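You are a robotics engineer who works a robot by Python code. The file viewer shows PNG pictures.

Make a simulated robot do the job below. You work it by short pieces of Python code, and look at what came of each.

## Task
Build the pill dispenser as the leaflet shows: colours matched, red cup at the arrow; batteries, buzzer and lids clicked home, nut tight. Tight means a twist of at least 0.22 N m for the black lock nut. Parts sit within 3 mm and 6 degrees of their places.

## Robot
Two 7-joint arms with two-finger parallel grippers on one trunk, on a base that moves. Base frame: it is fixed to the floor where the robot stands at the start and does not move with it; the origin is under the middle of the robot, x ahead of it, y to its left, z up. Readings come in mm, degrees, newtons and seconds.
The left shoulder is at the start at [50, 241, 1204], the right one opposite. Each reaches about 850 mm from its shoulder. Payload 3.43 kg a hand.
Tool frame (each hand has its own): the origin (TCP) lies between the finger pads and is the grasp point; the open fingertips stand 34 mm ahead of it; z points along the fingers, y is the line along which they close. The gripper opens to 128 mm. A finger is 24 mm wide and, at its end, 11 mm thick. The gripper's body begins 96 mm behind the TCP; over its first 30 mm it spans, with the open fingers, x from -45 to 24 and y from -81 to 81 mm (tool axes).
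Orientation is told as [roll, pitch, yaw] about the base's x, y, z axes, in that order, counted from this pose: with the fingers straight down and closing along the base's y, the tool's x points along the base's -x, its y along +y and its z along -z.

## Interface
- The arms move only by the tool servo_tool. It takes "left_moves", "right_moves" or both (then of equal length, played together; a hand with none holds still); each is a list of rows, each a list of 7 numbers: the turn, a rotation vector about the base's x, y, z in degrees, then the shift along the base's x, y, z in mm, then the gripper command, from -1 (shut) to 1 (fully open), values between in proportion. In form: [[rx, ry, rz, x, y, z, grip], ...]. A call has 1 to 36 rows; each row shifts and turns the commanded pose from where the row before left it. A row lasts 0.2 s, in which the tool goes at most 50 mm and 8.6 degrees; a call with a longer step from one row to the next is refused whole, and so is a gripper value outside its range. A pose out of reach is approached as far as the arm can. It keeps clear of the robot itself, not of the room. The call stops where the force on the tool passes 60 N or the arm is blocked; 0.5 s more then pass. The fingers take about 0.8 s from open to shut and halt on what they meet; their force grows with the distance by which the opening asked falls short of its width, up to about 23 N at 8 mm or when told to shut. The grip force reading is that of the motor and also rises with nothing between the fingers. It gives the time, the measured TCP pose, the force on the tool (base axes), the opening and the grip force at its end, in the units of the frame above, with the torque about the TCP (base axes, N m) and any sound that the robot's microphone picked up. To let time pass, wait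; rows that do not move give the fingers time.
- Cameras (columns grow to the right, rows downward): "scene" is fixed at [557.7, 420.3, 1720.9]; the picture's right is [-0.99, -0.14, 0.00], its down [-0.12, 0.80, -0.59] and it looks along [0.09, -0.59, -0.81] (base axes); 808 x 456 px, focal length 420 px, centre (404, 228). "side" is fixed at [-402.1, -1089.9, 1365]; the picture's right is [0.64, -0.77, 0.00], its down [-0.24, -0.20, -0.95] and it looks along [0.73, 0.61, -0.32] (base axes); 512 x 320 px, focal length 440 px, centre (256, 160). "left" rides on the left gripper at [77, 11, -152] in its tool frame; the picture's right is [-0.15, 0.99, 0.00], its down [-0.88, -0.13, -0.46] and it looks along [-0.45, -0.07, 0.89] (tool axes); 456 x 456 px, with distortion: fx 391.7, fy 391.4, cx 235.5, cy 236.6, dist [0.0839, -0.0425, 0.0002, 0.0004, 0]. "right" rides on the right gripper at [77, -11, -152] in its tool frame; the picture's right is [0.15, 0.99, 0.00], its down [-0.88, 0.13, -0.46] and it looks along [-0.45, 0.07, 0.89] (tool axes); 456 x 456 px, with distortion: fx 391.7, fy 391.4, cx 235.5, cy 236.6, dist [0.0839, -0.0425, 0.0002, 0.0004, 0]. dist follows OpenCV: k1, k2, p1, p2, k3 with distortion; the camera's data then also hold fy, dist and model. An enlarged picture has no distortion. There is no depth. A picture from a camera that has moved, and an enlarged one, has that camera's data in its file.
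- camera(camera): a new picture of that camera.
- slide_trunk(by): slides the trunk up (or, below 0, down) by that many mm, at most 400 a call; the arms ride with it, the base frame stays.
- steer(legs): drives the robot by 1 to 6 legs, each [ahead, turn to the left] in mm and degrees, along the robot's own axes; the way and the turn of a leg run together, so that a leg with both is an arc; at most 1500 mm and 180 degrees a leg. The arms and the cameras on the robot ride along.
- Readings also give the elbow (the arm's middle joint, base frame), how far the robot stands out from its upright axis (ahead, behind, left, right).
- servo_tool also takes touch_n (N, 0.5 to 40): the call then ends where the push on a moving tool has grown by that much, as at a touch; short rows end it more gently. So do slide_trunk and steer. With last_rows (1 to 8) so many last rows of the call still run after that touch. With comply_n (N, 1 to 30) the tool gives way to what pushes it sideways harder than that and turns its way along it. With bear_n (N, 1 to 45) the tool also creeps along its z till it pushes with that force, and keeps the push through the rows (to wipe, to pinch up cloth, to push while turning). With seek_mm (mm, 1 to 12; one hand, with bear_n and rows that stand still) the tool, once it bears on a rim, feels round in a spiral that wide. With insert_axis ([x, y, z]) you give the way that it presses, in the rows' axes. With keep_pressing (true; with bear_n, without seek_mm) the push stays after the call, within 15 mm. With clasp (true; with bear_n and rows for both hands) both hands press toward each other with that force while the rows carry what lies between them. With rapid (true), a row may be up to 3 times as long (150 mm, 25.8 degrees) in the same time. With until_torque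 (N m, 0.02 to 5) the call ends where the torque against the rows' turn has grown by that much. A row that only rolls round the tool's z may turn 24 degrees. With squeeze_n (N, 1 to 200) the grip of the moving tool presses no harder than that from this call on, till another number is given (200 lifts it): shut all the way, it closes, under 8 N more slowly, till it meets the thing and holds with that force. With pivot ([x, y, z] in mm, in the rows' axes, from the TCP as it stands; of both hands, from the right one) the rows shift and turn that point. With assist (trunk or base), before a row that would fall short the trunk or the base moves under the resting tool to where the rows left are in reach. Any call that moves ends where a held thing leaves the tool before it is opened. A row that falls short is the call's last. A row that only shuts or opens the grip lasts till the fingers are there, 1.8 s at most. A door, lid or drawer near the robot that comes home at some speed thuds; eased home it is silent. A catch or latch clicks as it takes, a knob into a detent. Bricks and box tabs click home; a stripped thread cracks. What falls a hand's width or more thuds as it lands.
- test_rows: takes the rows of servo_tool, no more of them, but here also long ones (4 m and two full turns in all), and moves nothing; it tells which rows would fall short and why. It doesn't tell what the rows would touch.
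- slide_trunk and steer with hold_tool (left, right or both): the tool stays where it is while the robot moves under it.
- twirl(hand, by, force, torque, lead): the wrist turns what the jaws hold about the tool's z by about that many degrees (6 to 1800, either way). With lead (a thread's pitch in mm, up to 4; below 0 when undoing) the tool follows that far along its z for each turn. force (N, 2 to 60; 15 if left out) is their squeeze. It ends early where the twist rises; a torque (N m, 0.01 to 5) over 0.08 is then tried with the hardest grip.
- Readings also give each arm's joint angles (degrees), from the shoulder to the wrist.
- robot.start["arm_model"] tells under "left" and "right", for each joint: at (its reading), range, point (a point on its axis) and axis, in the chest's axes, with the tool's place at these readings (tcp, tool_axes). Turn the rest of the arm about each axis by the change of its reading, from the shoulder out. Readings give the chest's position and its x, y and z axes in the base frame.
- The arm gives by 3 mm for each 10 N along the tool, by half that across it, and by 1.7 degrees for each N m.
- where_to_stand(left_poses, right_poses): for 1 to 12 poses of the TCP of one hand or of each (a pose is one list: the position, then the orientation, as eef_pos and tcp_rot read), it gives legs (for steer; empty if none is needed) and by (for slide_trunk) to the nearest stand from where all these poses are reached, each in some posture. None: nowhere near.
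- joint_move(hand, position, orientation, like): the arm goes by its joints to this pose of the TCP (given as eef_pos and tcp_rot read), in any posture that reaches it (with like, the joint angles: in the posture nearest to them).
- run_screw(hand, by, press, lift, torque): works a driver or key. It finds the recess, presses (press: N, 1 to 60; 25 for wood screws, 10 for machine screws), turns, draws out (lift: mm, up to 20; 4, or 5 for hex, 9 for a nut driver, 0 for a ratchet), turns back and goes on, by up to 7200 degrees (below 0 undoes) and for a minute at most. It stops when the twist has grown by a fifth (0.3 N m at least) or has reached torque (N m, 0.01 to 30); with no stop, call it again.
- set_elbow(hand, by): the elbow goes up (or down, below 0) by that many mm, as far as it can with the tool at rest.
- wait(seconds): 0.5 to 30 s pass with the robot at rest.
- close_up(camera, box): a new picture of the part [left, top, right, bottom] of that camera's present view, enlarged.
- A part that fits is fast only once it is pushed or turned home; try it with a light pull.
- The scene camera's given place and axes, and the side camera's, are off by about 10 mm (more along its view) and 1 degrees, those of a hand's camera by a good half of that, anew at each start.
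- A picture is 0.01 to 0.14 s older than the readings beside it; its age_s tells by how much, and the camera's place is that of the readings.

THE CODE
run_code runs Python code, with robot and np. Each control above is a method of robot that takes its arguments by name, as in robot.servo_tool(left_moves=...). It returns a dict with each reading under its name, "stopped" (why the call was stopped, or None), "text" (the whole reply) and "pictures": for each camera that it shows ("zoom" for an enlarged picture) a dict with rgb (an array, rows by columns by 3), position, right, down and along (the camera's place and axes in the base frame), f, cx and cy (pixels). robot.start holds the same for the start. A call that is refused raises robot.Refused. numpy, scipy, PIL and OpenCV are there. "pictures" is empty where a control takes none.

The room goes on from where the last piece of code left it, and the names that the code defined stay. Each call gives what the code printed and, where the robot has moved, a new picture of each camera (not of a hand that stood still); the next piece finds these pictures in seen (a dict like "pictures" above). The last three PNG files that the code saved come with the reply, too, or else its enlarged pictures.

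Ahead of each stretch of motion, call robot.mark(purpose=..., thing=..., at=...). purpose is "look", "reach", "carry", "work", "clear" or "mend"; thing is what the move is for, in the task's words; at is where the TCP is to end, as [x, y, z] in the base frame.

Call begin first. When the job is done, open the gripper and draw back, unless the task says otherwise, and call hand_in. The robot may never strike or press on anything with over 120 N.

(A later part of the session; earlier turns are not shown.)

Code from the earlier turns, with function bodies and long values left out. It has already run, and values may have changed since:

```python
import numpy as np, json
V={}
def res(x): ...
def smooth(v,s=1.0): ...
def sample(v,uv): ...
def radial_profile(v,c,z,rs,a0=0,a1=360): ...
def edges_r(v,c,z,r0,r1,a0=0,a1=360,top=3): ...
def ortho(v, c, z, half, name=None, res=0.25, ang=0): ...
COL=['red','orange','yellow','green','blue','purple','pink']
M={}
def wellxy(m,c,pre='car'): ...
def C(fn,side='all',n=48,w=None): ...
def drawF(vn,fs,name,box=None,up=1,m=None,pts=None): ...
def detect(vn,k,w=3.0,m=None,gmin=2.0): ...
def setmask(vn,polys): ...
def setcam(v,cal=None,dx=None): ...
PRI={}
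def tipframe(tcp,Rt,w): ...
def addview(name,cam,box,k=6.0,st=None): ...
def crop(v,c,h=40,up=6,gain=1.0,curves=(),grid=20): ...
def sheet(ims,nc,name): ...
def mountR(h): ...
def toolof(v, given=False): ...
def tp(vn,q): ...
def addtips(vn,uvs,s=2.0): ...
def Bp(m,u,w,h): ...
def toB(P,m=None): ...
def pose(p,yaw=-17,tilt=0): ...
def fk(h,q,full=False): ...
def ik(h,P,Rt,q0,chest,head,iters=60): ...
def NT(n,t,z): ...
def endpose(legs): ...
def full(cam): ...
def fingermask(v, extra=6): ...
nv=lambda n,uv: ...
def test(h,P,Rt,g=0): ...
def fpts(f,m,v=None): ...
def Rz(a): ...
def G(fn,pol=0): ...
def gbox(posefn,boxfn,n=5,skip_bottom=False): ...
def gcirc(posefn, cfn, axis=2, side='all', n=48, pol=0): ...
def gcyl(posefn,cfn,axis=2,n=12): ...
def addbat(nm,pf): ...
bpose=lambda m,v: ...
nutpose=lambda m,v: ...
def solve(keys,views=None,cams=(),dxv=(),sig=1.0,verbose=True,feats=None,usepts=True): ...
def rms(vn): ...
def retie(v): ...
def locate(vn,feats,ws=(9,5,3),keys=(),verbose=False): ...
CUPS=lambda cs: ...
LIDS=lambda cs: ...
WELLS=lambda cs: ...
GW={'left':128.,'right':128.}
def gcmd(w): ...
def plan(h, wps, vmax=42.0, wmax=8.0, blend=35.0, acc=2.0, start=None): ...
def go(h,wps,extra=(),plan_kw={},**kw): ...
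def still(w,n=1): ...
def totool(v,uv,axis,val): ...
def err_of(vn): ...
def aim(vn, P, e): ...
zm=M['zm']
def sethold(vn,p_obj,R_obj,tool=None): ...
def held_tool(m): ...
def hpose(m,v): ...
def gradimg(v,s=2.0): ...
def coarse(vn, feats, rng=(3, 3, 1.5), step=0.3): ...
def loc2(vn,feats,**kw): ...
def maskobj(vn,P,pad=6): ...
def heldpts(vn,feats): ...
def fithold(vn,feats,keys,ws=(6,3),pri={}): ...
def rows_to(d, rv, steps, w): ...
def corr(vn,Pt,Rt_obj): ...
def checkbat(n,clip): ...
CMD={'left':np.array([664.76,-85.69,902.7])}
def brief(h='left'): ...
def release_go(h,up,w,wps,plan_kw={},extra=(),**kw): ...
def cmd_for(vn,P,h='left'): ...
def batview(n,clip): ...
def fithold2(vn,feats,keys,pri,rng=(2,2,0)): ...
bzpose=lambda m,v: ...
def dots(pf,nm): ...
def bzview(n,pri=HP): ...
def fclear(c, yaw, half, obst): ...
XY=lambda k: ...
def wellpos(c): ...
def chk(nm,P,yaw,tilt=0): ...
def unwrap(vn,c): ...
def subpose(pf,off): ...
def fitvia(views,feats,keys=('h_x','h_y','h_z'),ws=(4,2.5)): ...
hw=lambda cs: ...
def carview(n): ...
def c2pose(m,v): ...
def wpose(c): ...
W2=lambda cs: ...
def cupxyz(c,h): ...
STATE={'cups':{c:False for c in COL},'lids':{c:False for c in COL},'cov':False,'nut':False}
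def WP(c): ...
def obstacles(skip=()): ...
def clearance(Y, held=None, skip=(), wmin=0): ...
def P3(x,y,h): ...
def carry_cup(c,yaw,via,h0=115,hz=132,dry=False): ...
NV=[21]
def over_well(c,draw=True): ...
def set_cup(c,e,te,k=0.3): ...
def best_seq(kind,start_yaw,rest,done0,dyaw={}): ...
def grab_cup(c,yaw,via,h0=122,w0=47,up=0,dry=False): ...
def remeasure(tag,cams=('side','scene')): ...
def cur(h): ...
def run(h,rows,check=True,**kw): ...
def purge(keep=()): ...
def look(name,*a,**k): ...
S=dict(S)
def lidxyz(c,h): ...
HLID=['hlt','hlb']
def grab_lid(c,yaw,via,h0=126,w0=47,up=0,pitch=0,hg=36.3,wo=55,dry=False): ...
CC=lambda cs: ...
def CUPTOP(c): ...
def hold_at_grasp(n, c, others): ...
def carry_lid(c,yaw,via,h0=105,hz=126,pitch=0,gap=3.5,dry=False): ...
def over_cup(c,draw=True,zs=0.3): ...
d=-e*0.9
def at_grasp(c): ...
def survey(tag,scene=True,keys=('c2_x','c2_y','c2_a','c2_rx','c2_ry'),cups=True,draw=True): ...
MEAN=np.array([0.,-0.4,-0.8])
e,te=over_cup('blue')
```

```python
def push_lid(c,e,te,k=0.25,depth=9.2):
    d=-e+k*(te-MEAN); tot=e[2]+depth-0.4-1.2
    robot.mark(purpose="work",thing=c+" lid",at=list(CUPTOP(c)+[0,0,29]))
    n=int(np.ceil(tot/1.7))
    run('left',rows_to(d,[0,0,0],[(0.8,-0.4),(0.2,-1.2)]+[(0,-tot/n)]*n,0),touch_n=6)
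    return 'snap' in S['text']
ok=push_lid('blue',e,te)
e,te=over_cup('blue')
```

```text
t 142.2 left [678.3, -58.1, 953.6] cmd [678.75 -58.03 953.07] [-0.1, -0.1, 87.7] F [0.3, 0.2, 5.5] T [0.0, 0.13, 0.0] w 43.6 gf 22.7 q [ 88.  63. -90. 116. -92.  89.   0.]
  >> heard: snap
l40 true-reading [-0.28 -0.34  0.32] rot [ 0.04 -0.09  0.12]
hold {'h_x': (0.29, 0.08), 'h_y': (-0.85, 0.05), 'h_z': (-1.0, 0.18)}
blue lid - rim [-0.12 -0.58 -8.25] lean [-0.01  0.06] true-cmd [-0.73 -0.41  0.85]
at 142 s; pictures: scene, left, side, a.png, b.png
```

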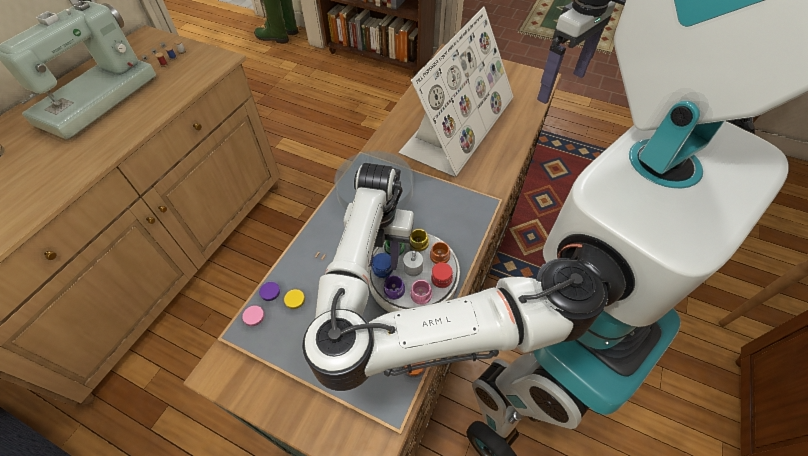

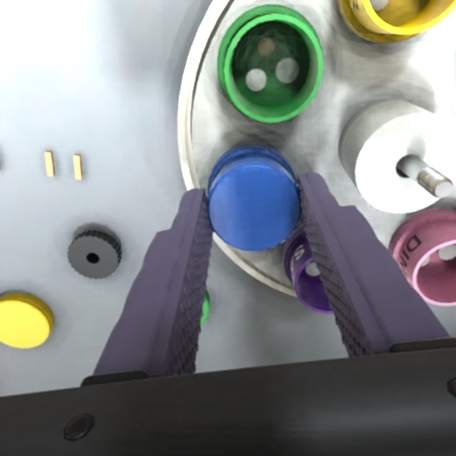

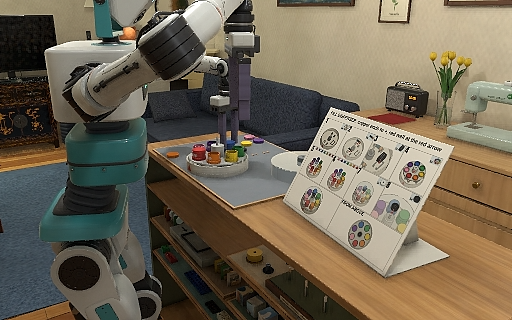

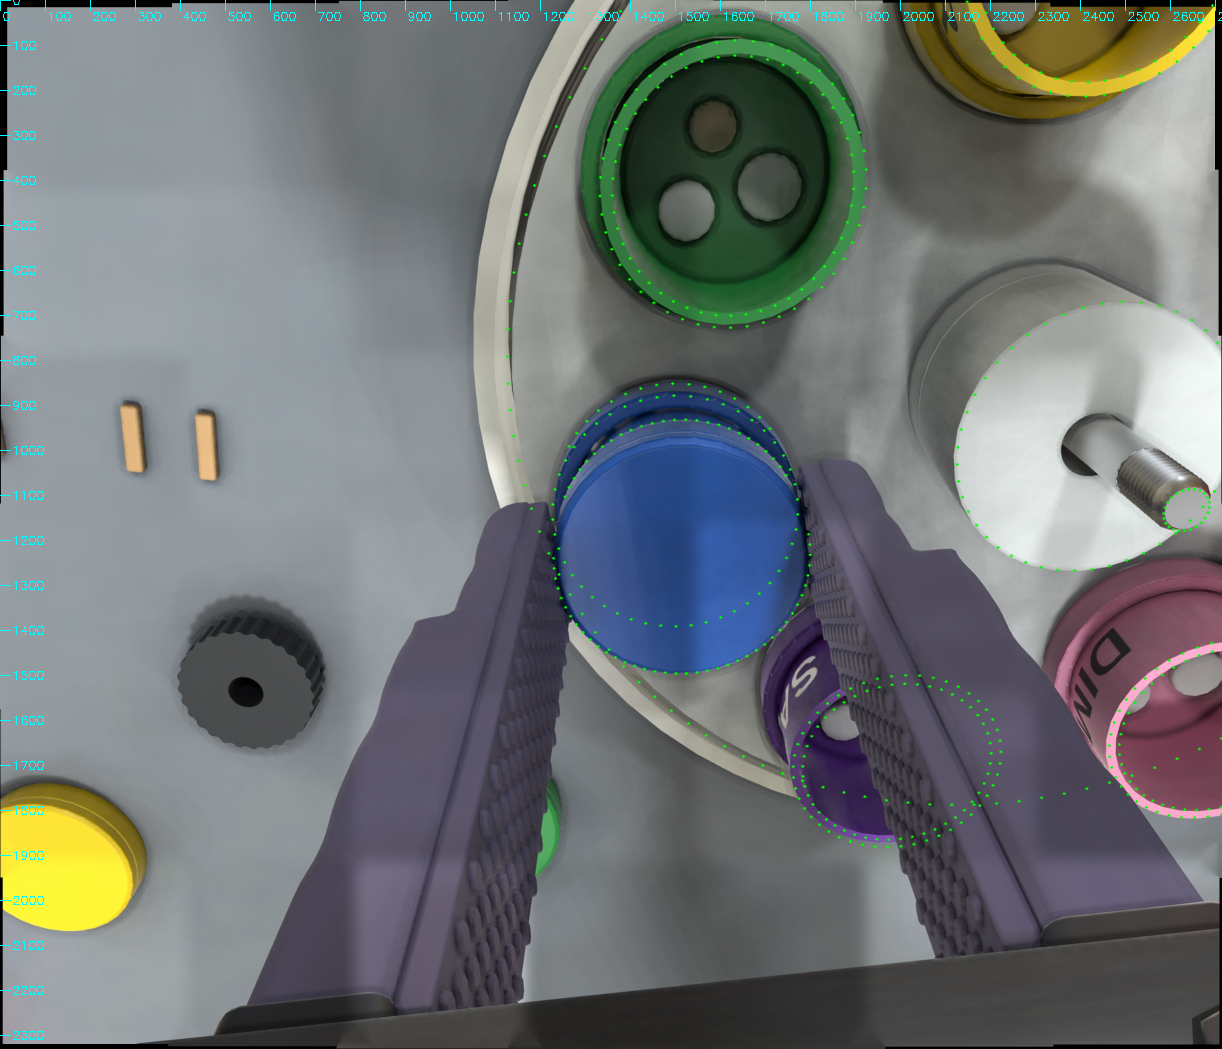

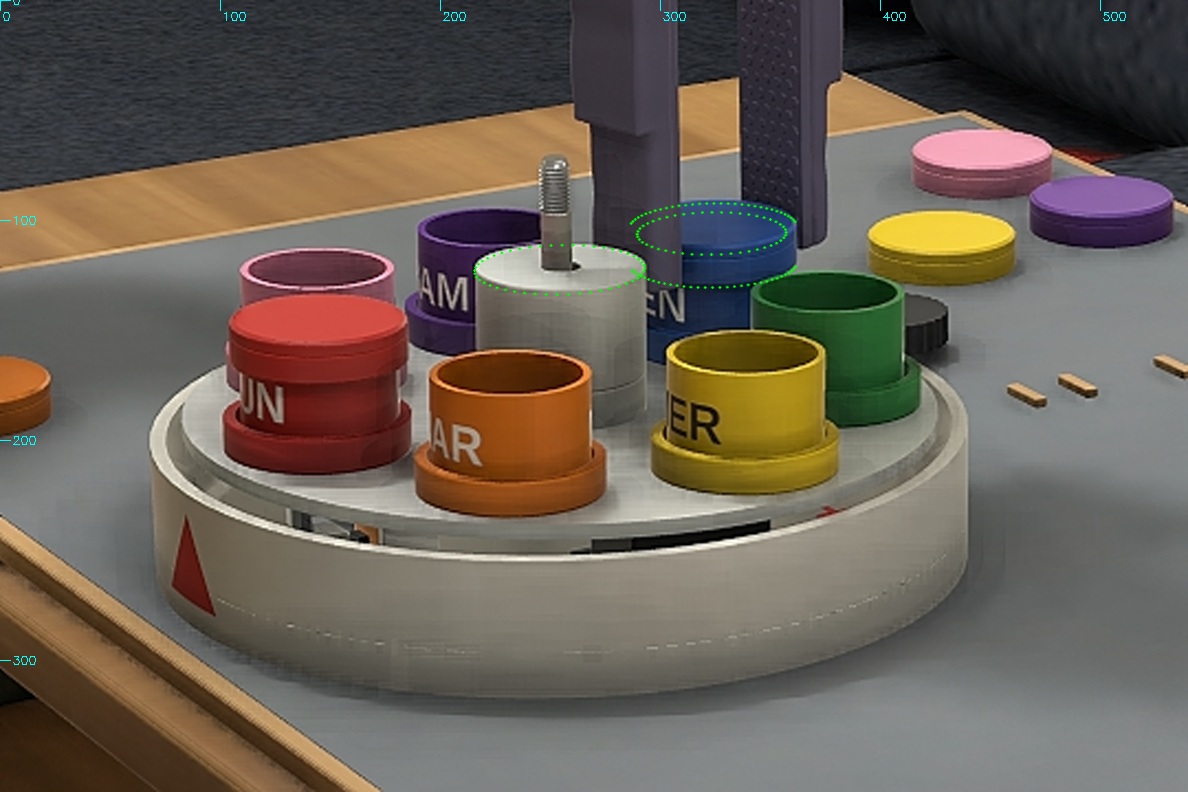

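```python
STATE['lids']['blue']=True
grab_lid('green',52,[],h0=130,w0=51,up=2.5)
n=at_grasp('green')
survey('41')
```

```text
8 [('lid_blue', 3.1), ('lid_green', 4.9), ('cup_blue', 5.5), ('cup_purple', 10.1)]
t 146.0 left [748.1, 36.2, 892.3] cmd [748.84  36.32 894.44] [-0.2, -0.2, 52.1] F [-0.7, -0.3, 0.4] T [0.01, 0.0, -0.01] w 44.2 gf 22.8 q [ 81.  77. -94. 109. -96.  79. -56.]
held at [ 0.   0.  36.3]
l41 true-reading [ 0.36 -0.51  1.32] rot [ 0.04 -0.03 -0.2 ]
true-cmd [-0.37 -0.62 -0.82] h 36.27801731545833
held at [-0.25 -0.03 36.28]
hold {'h_x': (0.01, 0.13), 'h_y': (0.14, 0.06), 'h_z': (-0.07, 0.23)}
{'c2_x': 609.38, 'c2_y': -69.54, 'c2_a': 163.06, 'c2_rx': -0.08, 'c2_ry': -0.01, 'C_red_x': 0.44, 'C_red_y': -0.29, 'C_orange_x': 0.09, 'C_orange_y': 0.03, 'C_yellow_x': 0.55, 'C_yellow_y': 0.17, 'C_green_x': -0.69, 'C_green_y': 0.46, 'C_blue_x': -0.62, 'C_blue_y': 0.35, 'C_purple_x': 0.16, 'C_purple_y': 0.35, 'C_pink_x': 0.42, 'C_pink_y': -0.26}
at 146 s; pictures: scene, left, side, b.png, c.png
```

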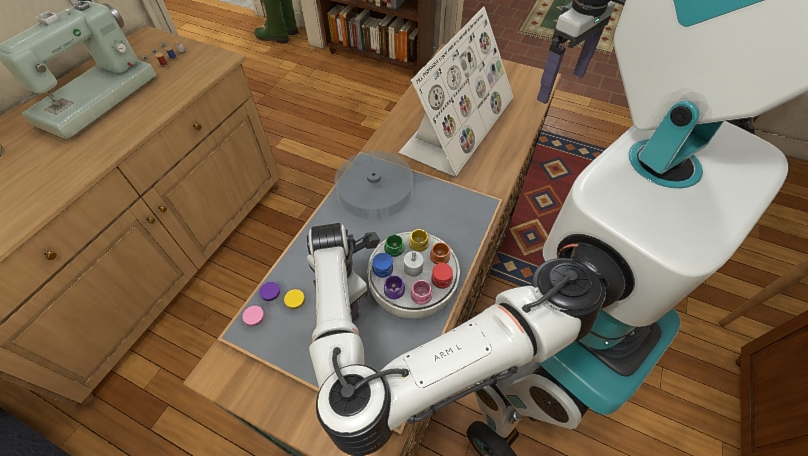

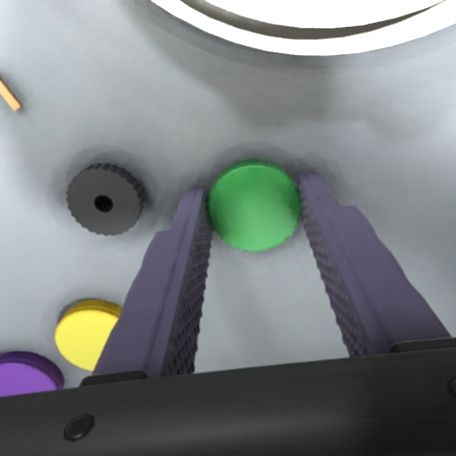

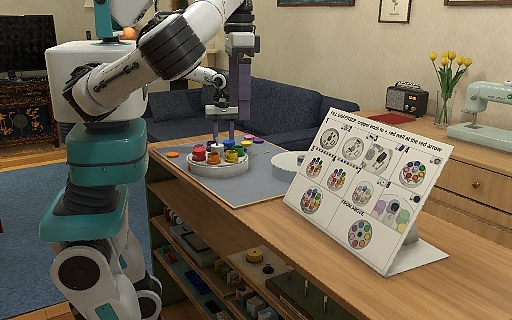

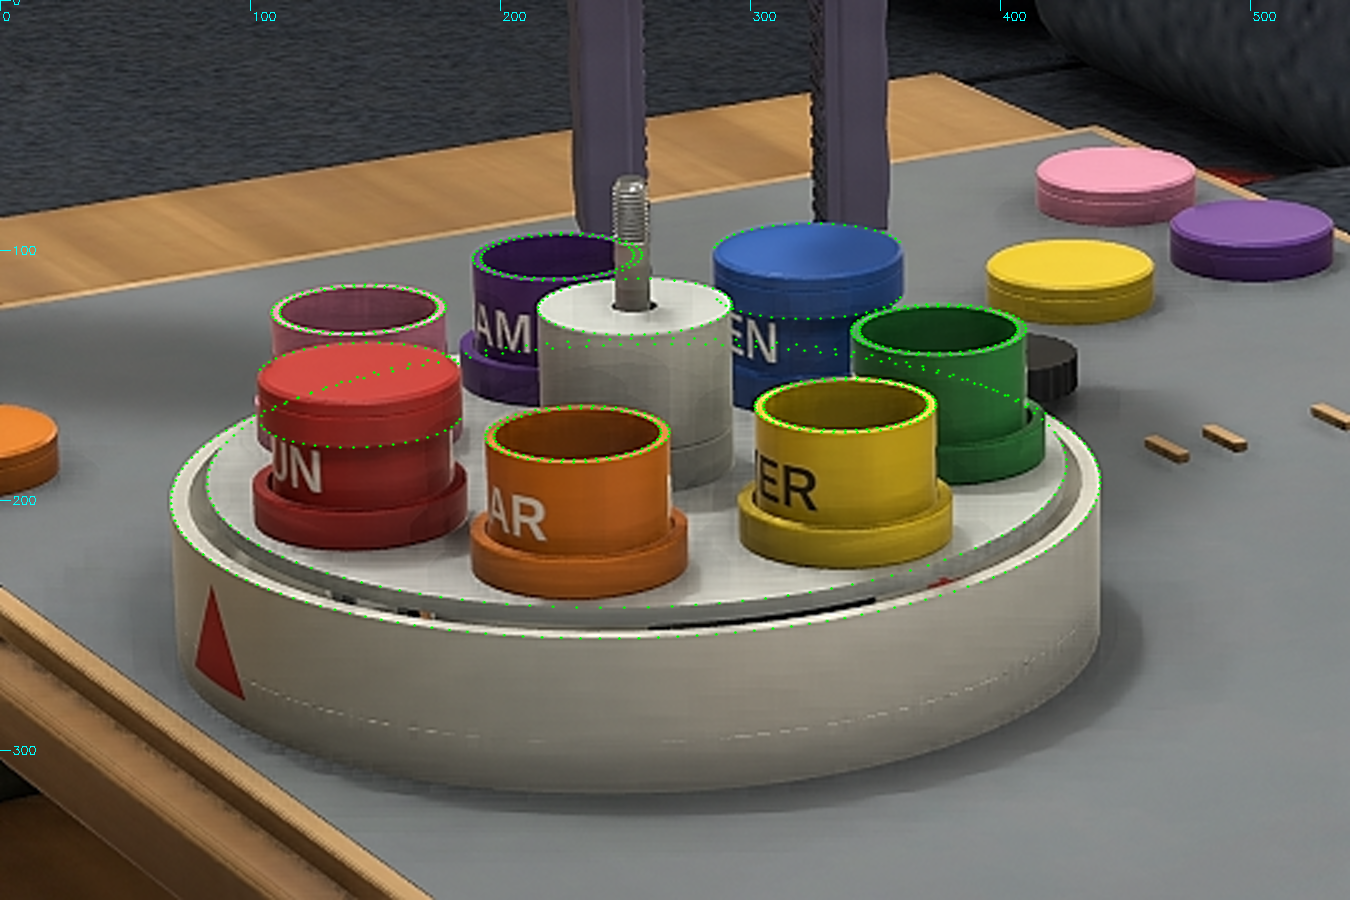

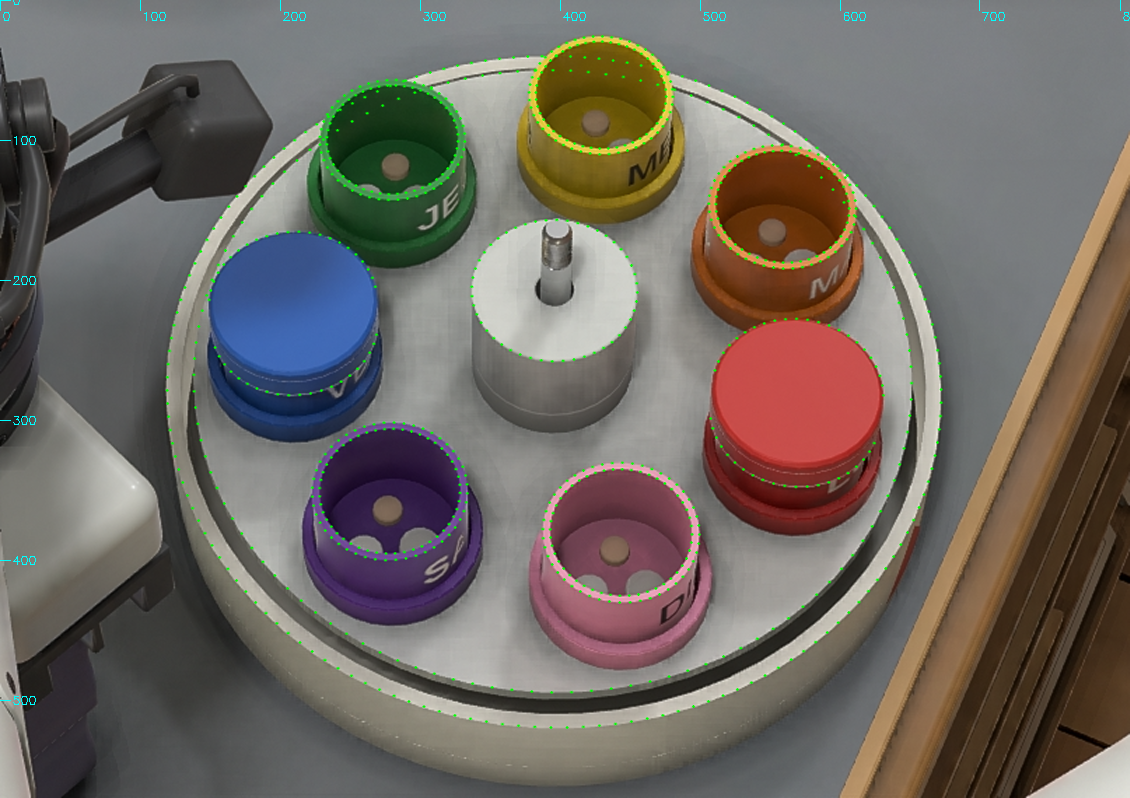

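```python
print(STATE)
print(CMD,GW)
for c in ['red','blue','green','pink','yellow','purple','orange']:
    print(c,np.round(CUPTOP(c),1))
```

```text
{'cups': {'red': True, 'orange': True, 'yellow': True, 'green': True, 'blue': True, 'purple': True, 'pink': True}, 'lids': {'red': True, 'orange': False, 'yellow': False, 'green': False, 'blue': True, 'purple': False, 'pink': False}, 'cov': False, 'nut': False}
{'left': array([748.84,  36.32, 894.44])} {'left': 0.0, 'right': 128.0}
red [542.9 -49.4 927.5]
blue [677.9 -58.5 927.5]
green [ 660.2 -116.5  927.6]
pink [584.   -4.7 927.4]
yellow [ 604.9 -139.2  927.6]
purple [644.3  -8.4 927.4]
orange [ 551.8 -109.1  927.5]
at 146 s; pictures: none, as the robot has not moved
```

```python
print(obstacles(()))
carry_lid('green',47,[(P3(700,-80,126),None,0)],h0=118,dry=True)
carry_lid('green',47,[],h0=122,dry=True)
```

```text
{'base': (np.float64(608.9298956804546), np.float64(-69.55671313359373), 106, 40), 'hub': (np.float64(608.9298956804546), np.float64(-69.55671313359373), 22, 78), 'shaft': (np.float64(608.9298956804546), np.float64(-69.55671313359373), 4, 108), 'well_red': (np.float64(542.4184168249031), np.float64(-49.14431370165812), 23.8, 49.2), 'cup_red': (np.float64(542.4184168249031), np.float64(-49.14431370165812), 20, 70.3), 'lid_red': (np.float64(542.4184168249031), np.float64(-49.14431370165812), 22.4, 74), 'well_orange': (np.float64(551.6835469821098), np.float64(-109.17722746808278), 23.8, 49.2), 'cup_orange': (np.float64(551.6835469821098), np.float64(-109.17722746808278), 20, 70.3), 'lid_orange': (np.float64(581.5951327958811), np.float64(137.74462721466247), 22.4, 10.2), 'well_yellow': (np.float64(604.3959252107722), np.float64(-139.3633622943105), 23.8, 49.2), 'cup_yellow': (np.float64(604.3959252107722),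 np.float64(-139.3633622943105), 20, 70.3), 'lid_yellow': (np.float64(869.7794039592058), np.float64(28.051493394689572), 22.4, 10.2), 'well_green': (np.float64(660.8620555681485), np.float64(-116.97194297125736), 23.8, 49.2), 'cup_green': (np.float64(660.8620555681485), np.float64(-116.97194297125736), 20, 70.3), 'lid_green': (np.float64(748.8369393114485), np.float64(35.915668713881495), 22.4, 10.2), 'well_blue': (np.float64(678.561790195986), np.float64(-58.86416495089716), 23.8, 49.2), 'cup_blue': (np.float64(678.561790195986), np.float64(-58.86416495089716), 20, 70.3), 'lid_blue': (np.float64(678.561790195986), np.float64(-58.86416495089716), 22.4, 74), 'well_purple': (np.float64(644.1668679107346), np.float64(-8.796370265218982), 23.8, 49.2), 'cup_purple': (np.float64(644.1668679107346), np.float64(-8.796370265218982), 20, 70.3), 'lid_purple': (np.float64(932.4366787594786), np.float64(16.70375644242814), 22.4, 10.2), 'well_pink': (np.float64(583.5773667217416), np.float64(-4.470629509424768), 23.8, 49.2), 'cup_pink': (np.float64(583.5773667217416), np.float64(-4.470629509424768), 20, 70.3), 'lid_pink': (np.float64(948.605580687975), np.float64(80.24429462857445), 22.4, 10.2), 'cov': (np.float64(748.264873813617), np.float64(-329.00135542113617), 106, 45), 'knob': (np.float64(748.264873813617), np.float64(-329.00135542113617), 19, 59), 'nut': (np.float64(794.4487338471893), np.float64(-18.141725626174143), 17, 13)}
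9 [('cup_green', 6.2), ('lid_blue', 12.9), ('hub', 14.4), ('cup_blue', 16.7)]
every row is in reach
9 [('cup_green', 6.2), ('lid_blue', 13.5), ('hub', 14.4), ('cup_blue', 17.3)]
every row is in reach
at 146 s; pictures: scene, side
```

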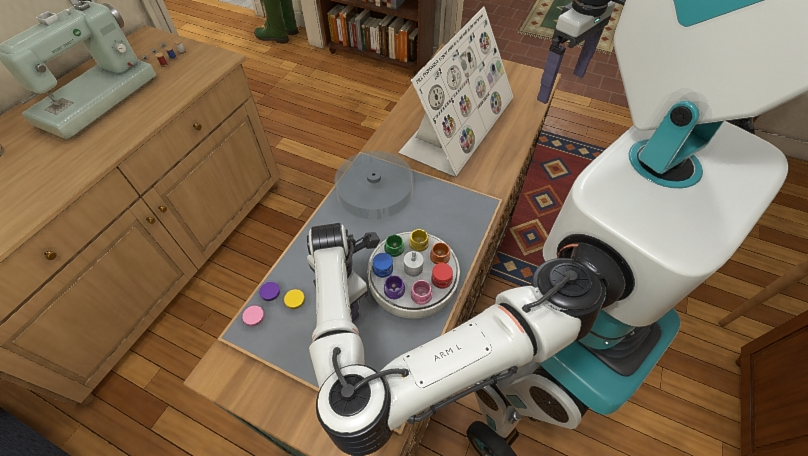

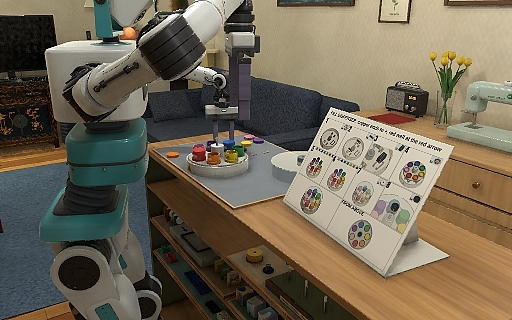

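```python
carry_lid('green',47,[],h0=123)
e,te=over_cup('green')
```

```text
9 [('cup_green', 6.2), ('lid_blue', 14.1), ('hub', 14.4), ('cup_blue', 17.8)]
t 148.4 left [659.8, -116.9, 965.2] cmd [ 660.09 -116.36  968.07] [-0.1, 0.3, 47.0] F [0.0, -0.5, -0.1] T [0.01, 0.0, -0.01] w 44.2 gf 23.0 q [ 90.  52. -90. 112. -90.  90. -34.]
l42 true-reading [0.39 0.04 1.37] rot [-0.03 -0.13 -0.15]
hold {'h_x': (0.22, 0.08), 'h_y': (0.12, 0.06), 'h_z': (-0.4, 0.18)}
green lid - rim [-0.03 -0.46  3.12] lean [0.31 0.36] true-cmd [ 0.1  -0.5  -1.51]
at 148 s; pictures: scene, left, side, a.png, b.png
```

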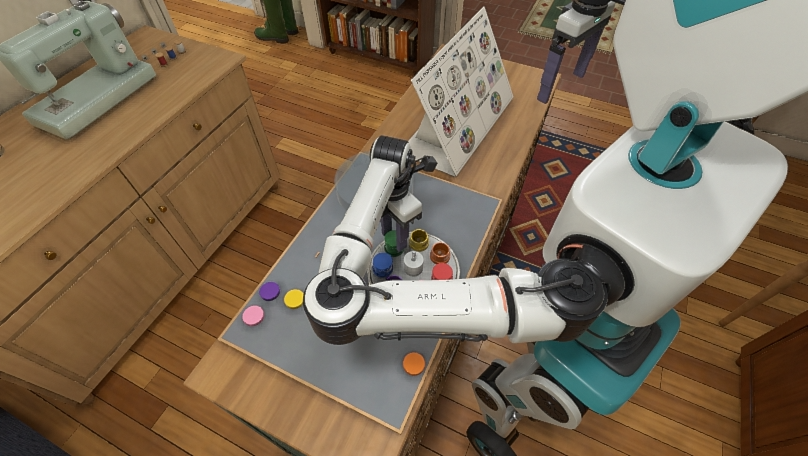

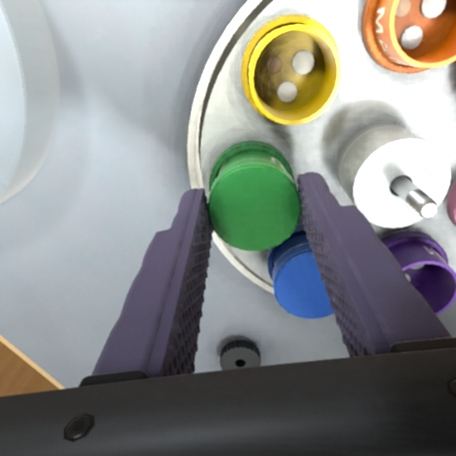

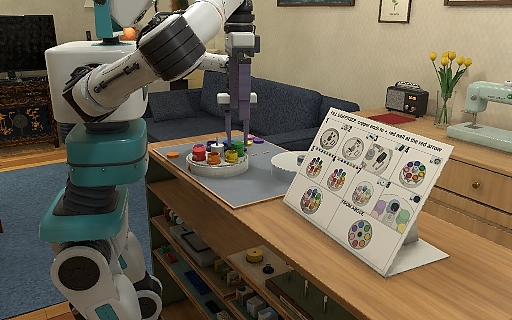

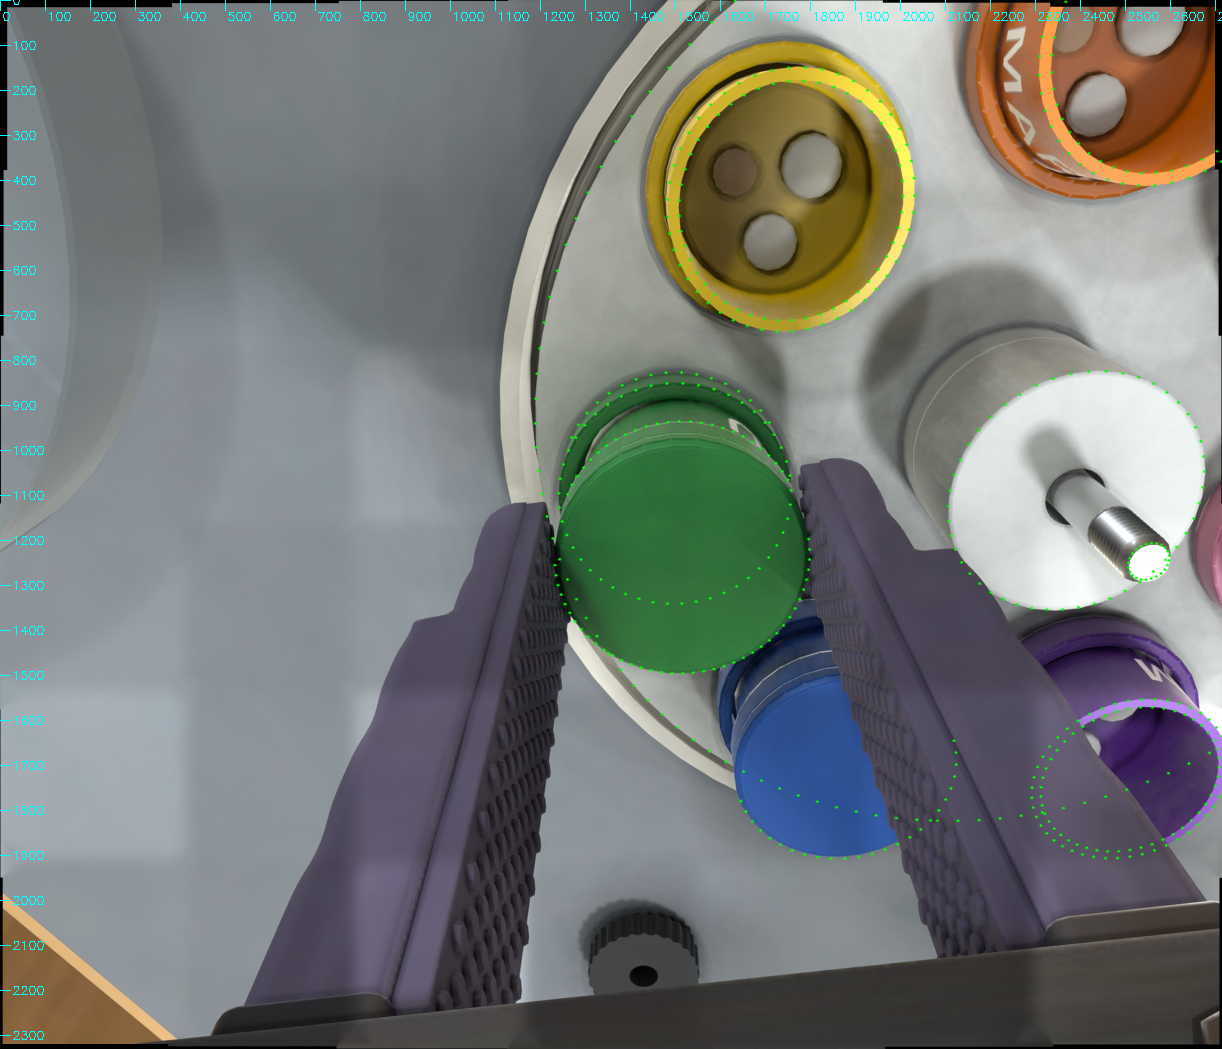

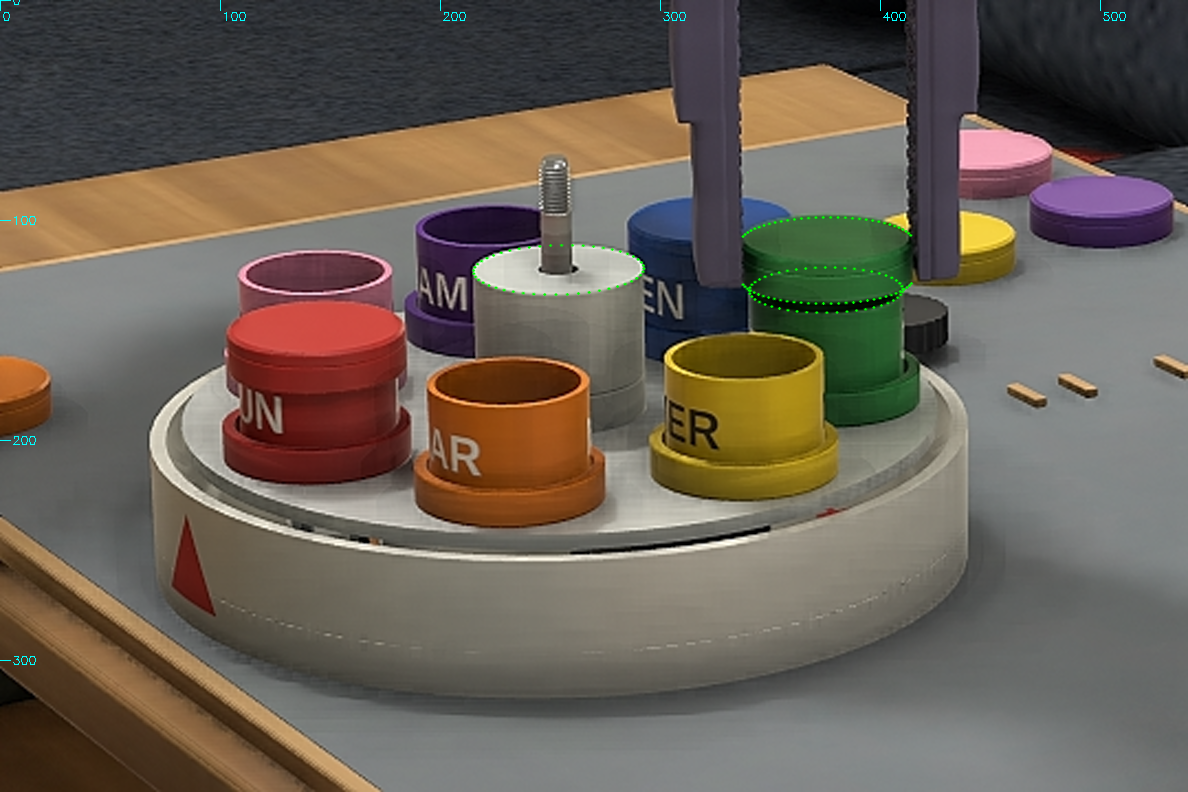

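```python
ok=push_lid('green',e,te); print(ok)
if ok: STATE['lids']['green']=True
v=addview('sg2','side',[175,125,265,185]); drawF('sg2',['Lt_green','Lb_green','Hub'],'b.png',None,2.2)
grab_lid('pink',27,[(P3(760,-30,120),None,55)],h0=128,w0=51,up=2.5,dry=True)
```

```text
t 150.4 left [660.1, -115.6, 954.7] cmd [ 660.14 -115.93  955.75] [-0.2, 0.1, 47.0] F [0.4, -0.4, 2.1] T [0.0, -0.04, 0.0] w 44.2 gf 22.9 q [ 89.  52. -91. 112. -91.  88. -34.]
False
12 [('cup_green', 4.3), ('lid_pink', 4.7), ('hub', 10.6), ('lid_purple', 10.9)]
every row is in reach
at 150 s; pictures: scene, left, side, b.png
```

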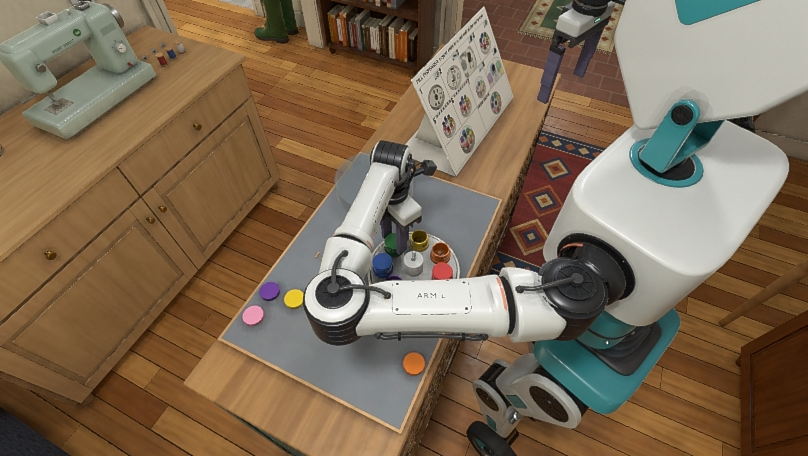

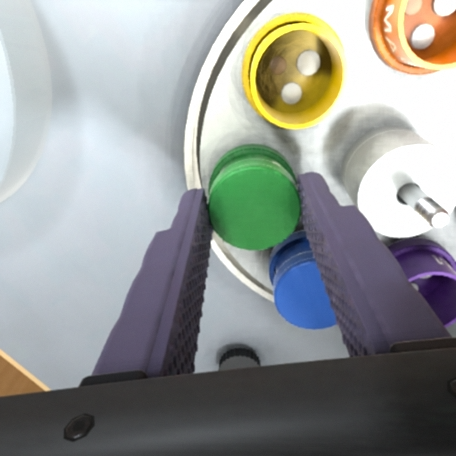

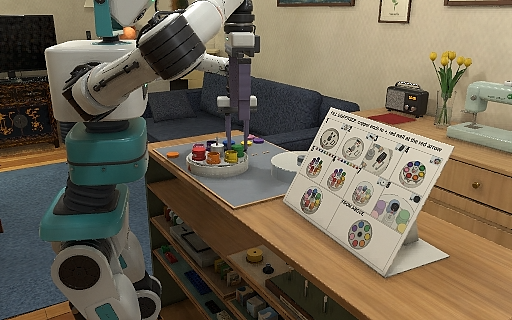

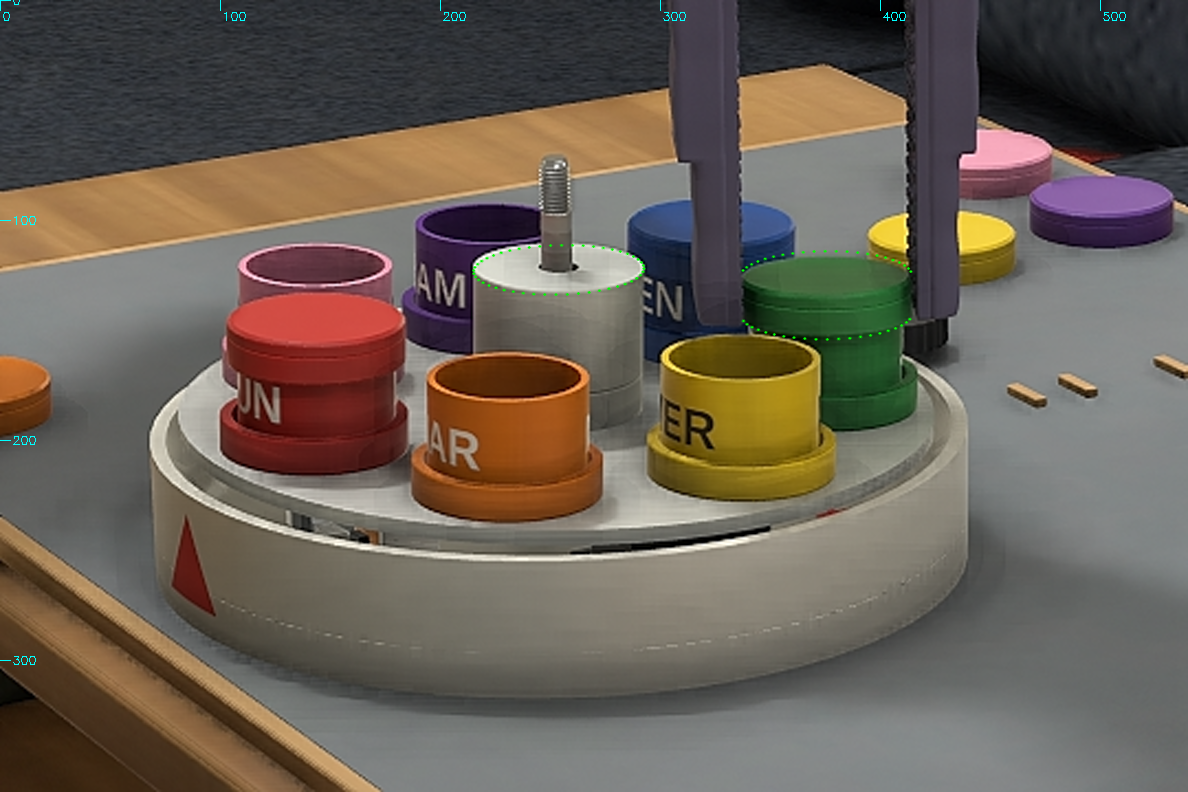

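```python
run('left',rows_to([0,0,0],[0,0,0],[(0,-1.2)]*3,0),touch_n=6)
print(S['text'][-400:])
v=addview('sg2','side',[175,125,265,185]); drawF('sg2',['Lt_green','Lb_green','Hub'],'b.png',None,2.2)
```

```text
t 151.4 left [660.6, -115.9, 954.5] cmd [ 660.14 -115.93  952.15] [-0.1, 0.1, 46.9] F [-0.2, -0.2, 6.7] T [0.15, 0.07, -0.05] w 44.2 gf 23.0 q [ 89.  52. -91. 112. -91.  88. -34.]
  >> heard: snap
108.5, -116.7]
right_elbow: [56.8, -531.3, 1315.2]
left joints allow a turn about the tool's z of: [130.0, -200.0]
trunk travel left (down, up): [-374.0, 27.0]
robot x, y, heading: [191.3, -25.3, -39.2]
stands out: [491.0, 280.0, 535.0, 537.0]
chest position: [187.2, -21.8, 1204.1]
chest axes: [[0.7757, -0.6311, 0.0005], [0.6311, 0.7757, 0.0002], [-0.0005, 0.0001, 1.0]]
heard: snap
stops so far: 1
at 151 s; pictures: scene, side, b.png
```

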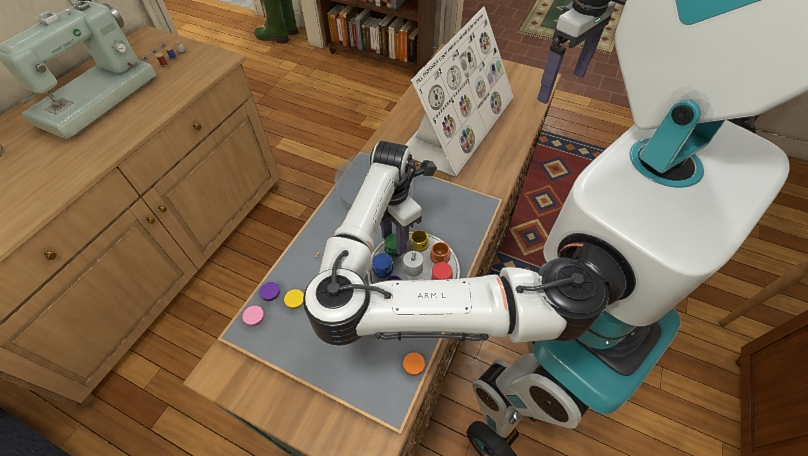

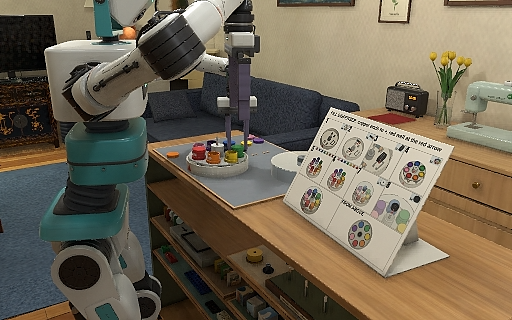

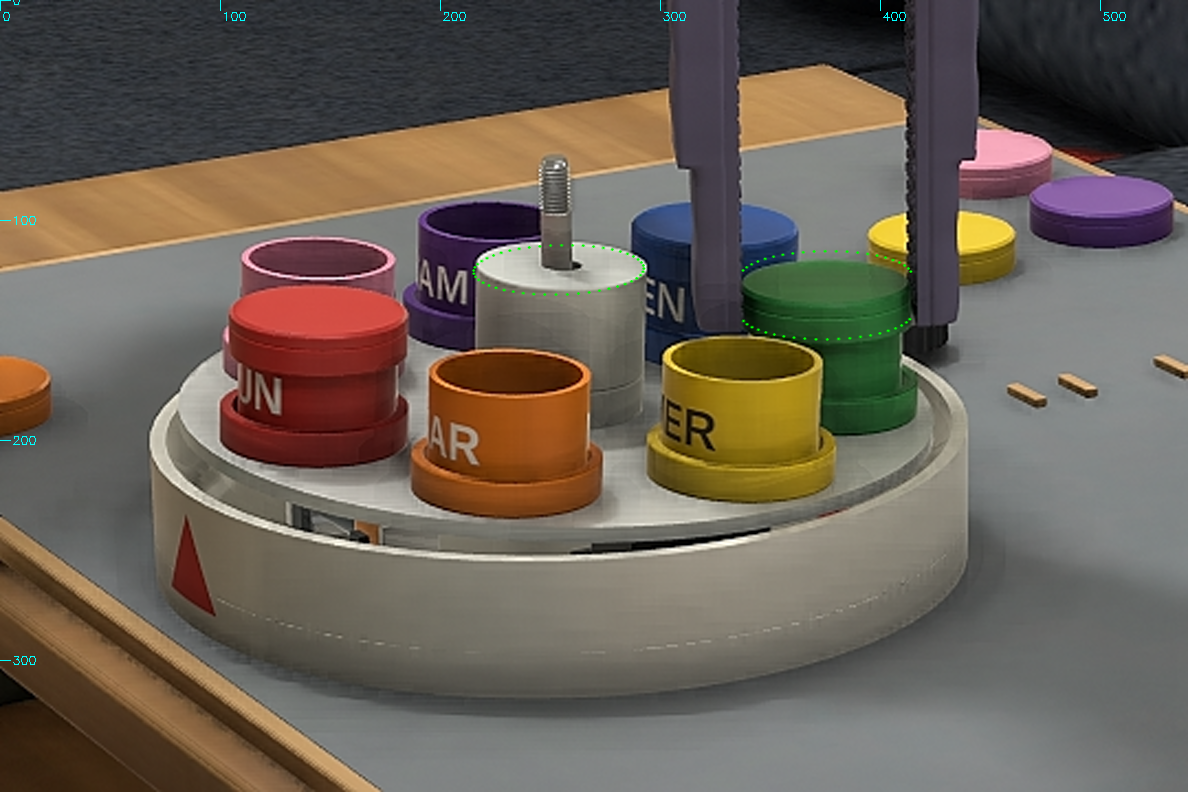

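```python
STATE['lids']['green']=True
grab_lid('pink',26,[(P3(760,-40,122),None,55)],h0=128,w0=51,up=5.0)
n=at_grasp('pink'); survey('pk')
```

```text
12 [('lid_green', 1.9), ('cup_green', 4.3), ('lid_pink', 4.7), ('lid_purple', 10.4)]
t 156.2 left [947.7, 81.1, 892.3] cmd [948.61  80.64 894.44] [-0.2, 0.0, 25.7] F [0.1, -0.3, -0.4] T [0.0, -0.02, -0.03] w 44.2 gf 23.0 q [  81.   57.  -89.   47.  -89.   81. -125.]
held at [ 0.   0.  36.3]
l43 true-reading [ 1.13 -0.19  1.01] rot [ 0.07 -0.1   0.01]
true-cmd [ 0.22  0.27 -1.14] h 35.964450843900636
held at [ 0.56 -0.39 35.96]
hold {'h_x': (0.12, 0.09), 'h_y': (0.34, 0.06), 'h_z': (-0.25, 0.19)}
{'c2_x': 608.76, 'c2_y': -68.72, 'c2_a': 162.77, 'c2_rx': -0.04, 'c2_ry': -0.0, 'C_red_x': 0.48, 'C_red_y': -0.21, 'C_orange_x': 0.12, 'C_orange_y': 0.02, 'C_yellow_x': 0.2, 'C_yellow_y': 0.63, 'C_green_x': -0.49, 'C_green_y': 0.43, 'C_blue_x': -0.77, 'C_blue_y': 0.53, 'C_purple_x': 0.16, 'C_purple_y': 0.35, 'C_pink_x': 0.53, 'C_pink_y': -0.37}
at 156 s; pictures: scene, left, side, b.png, c.png
```

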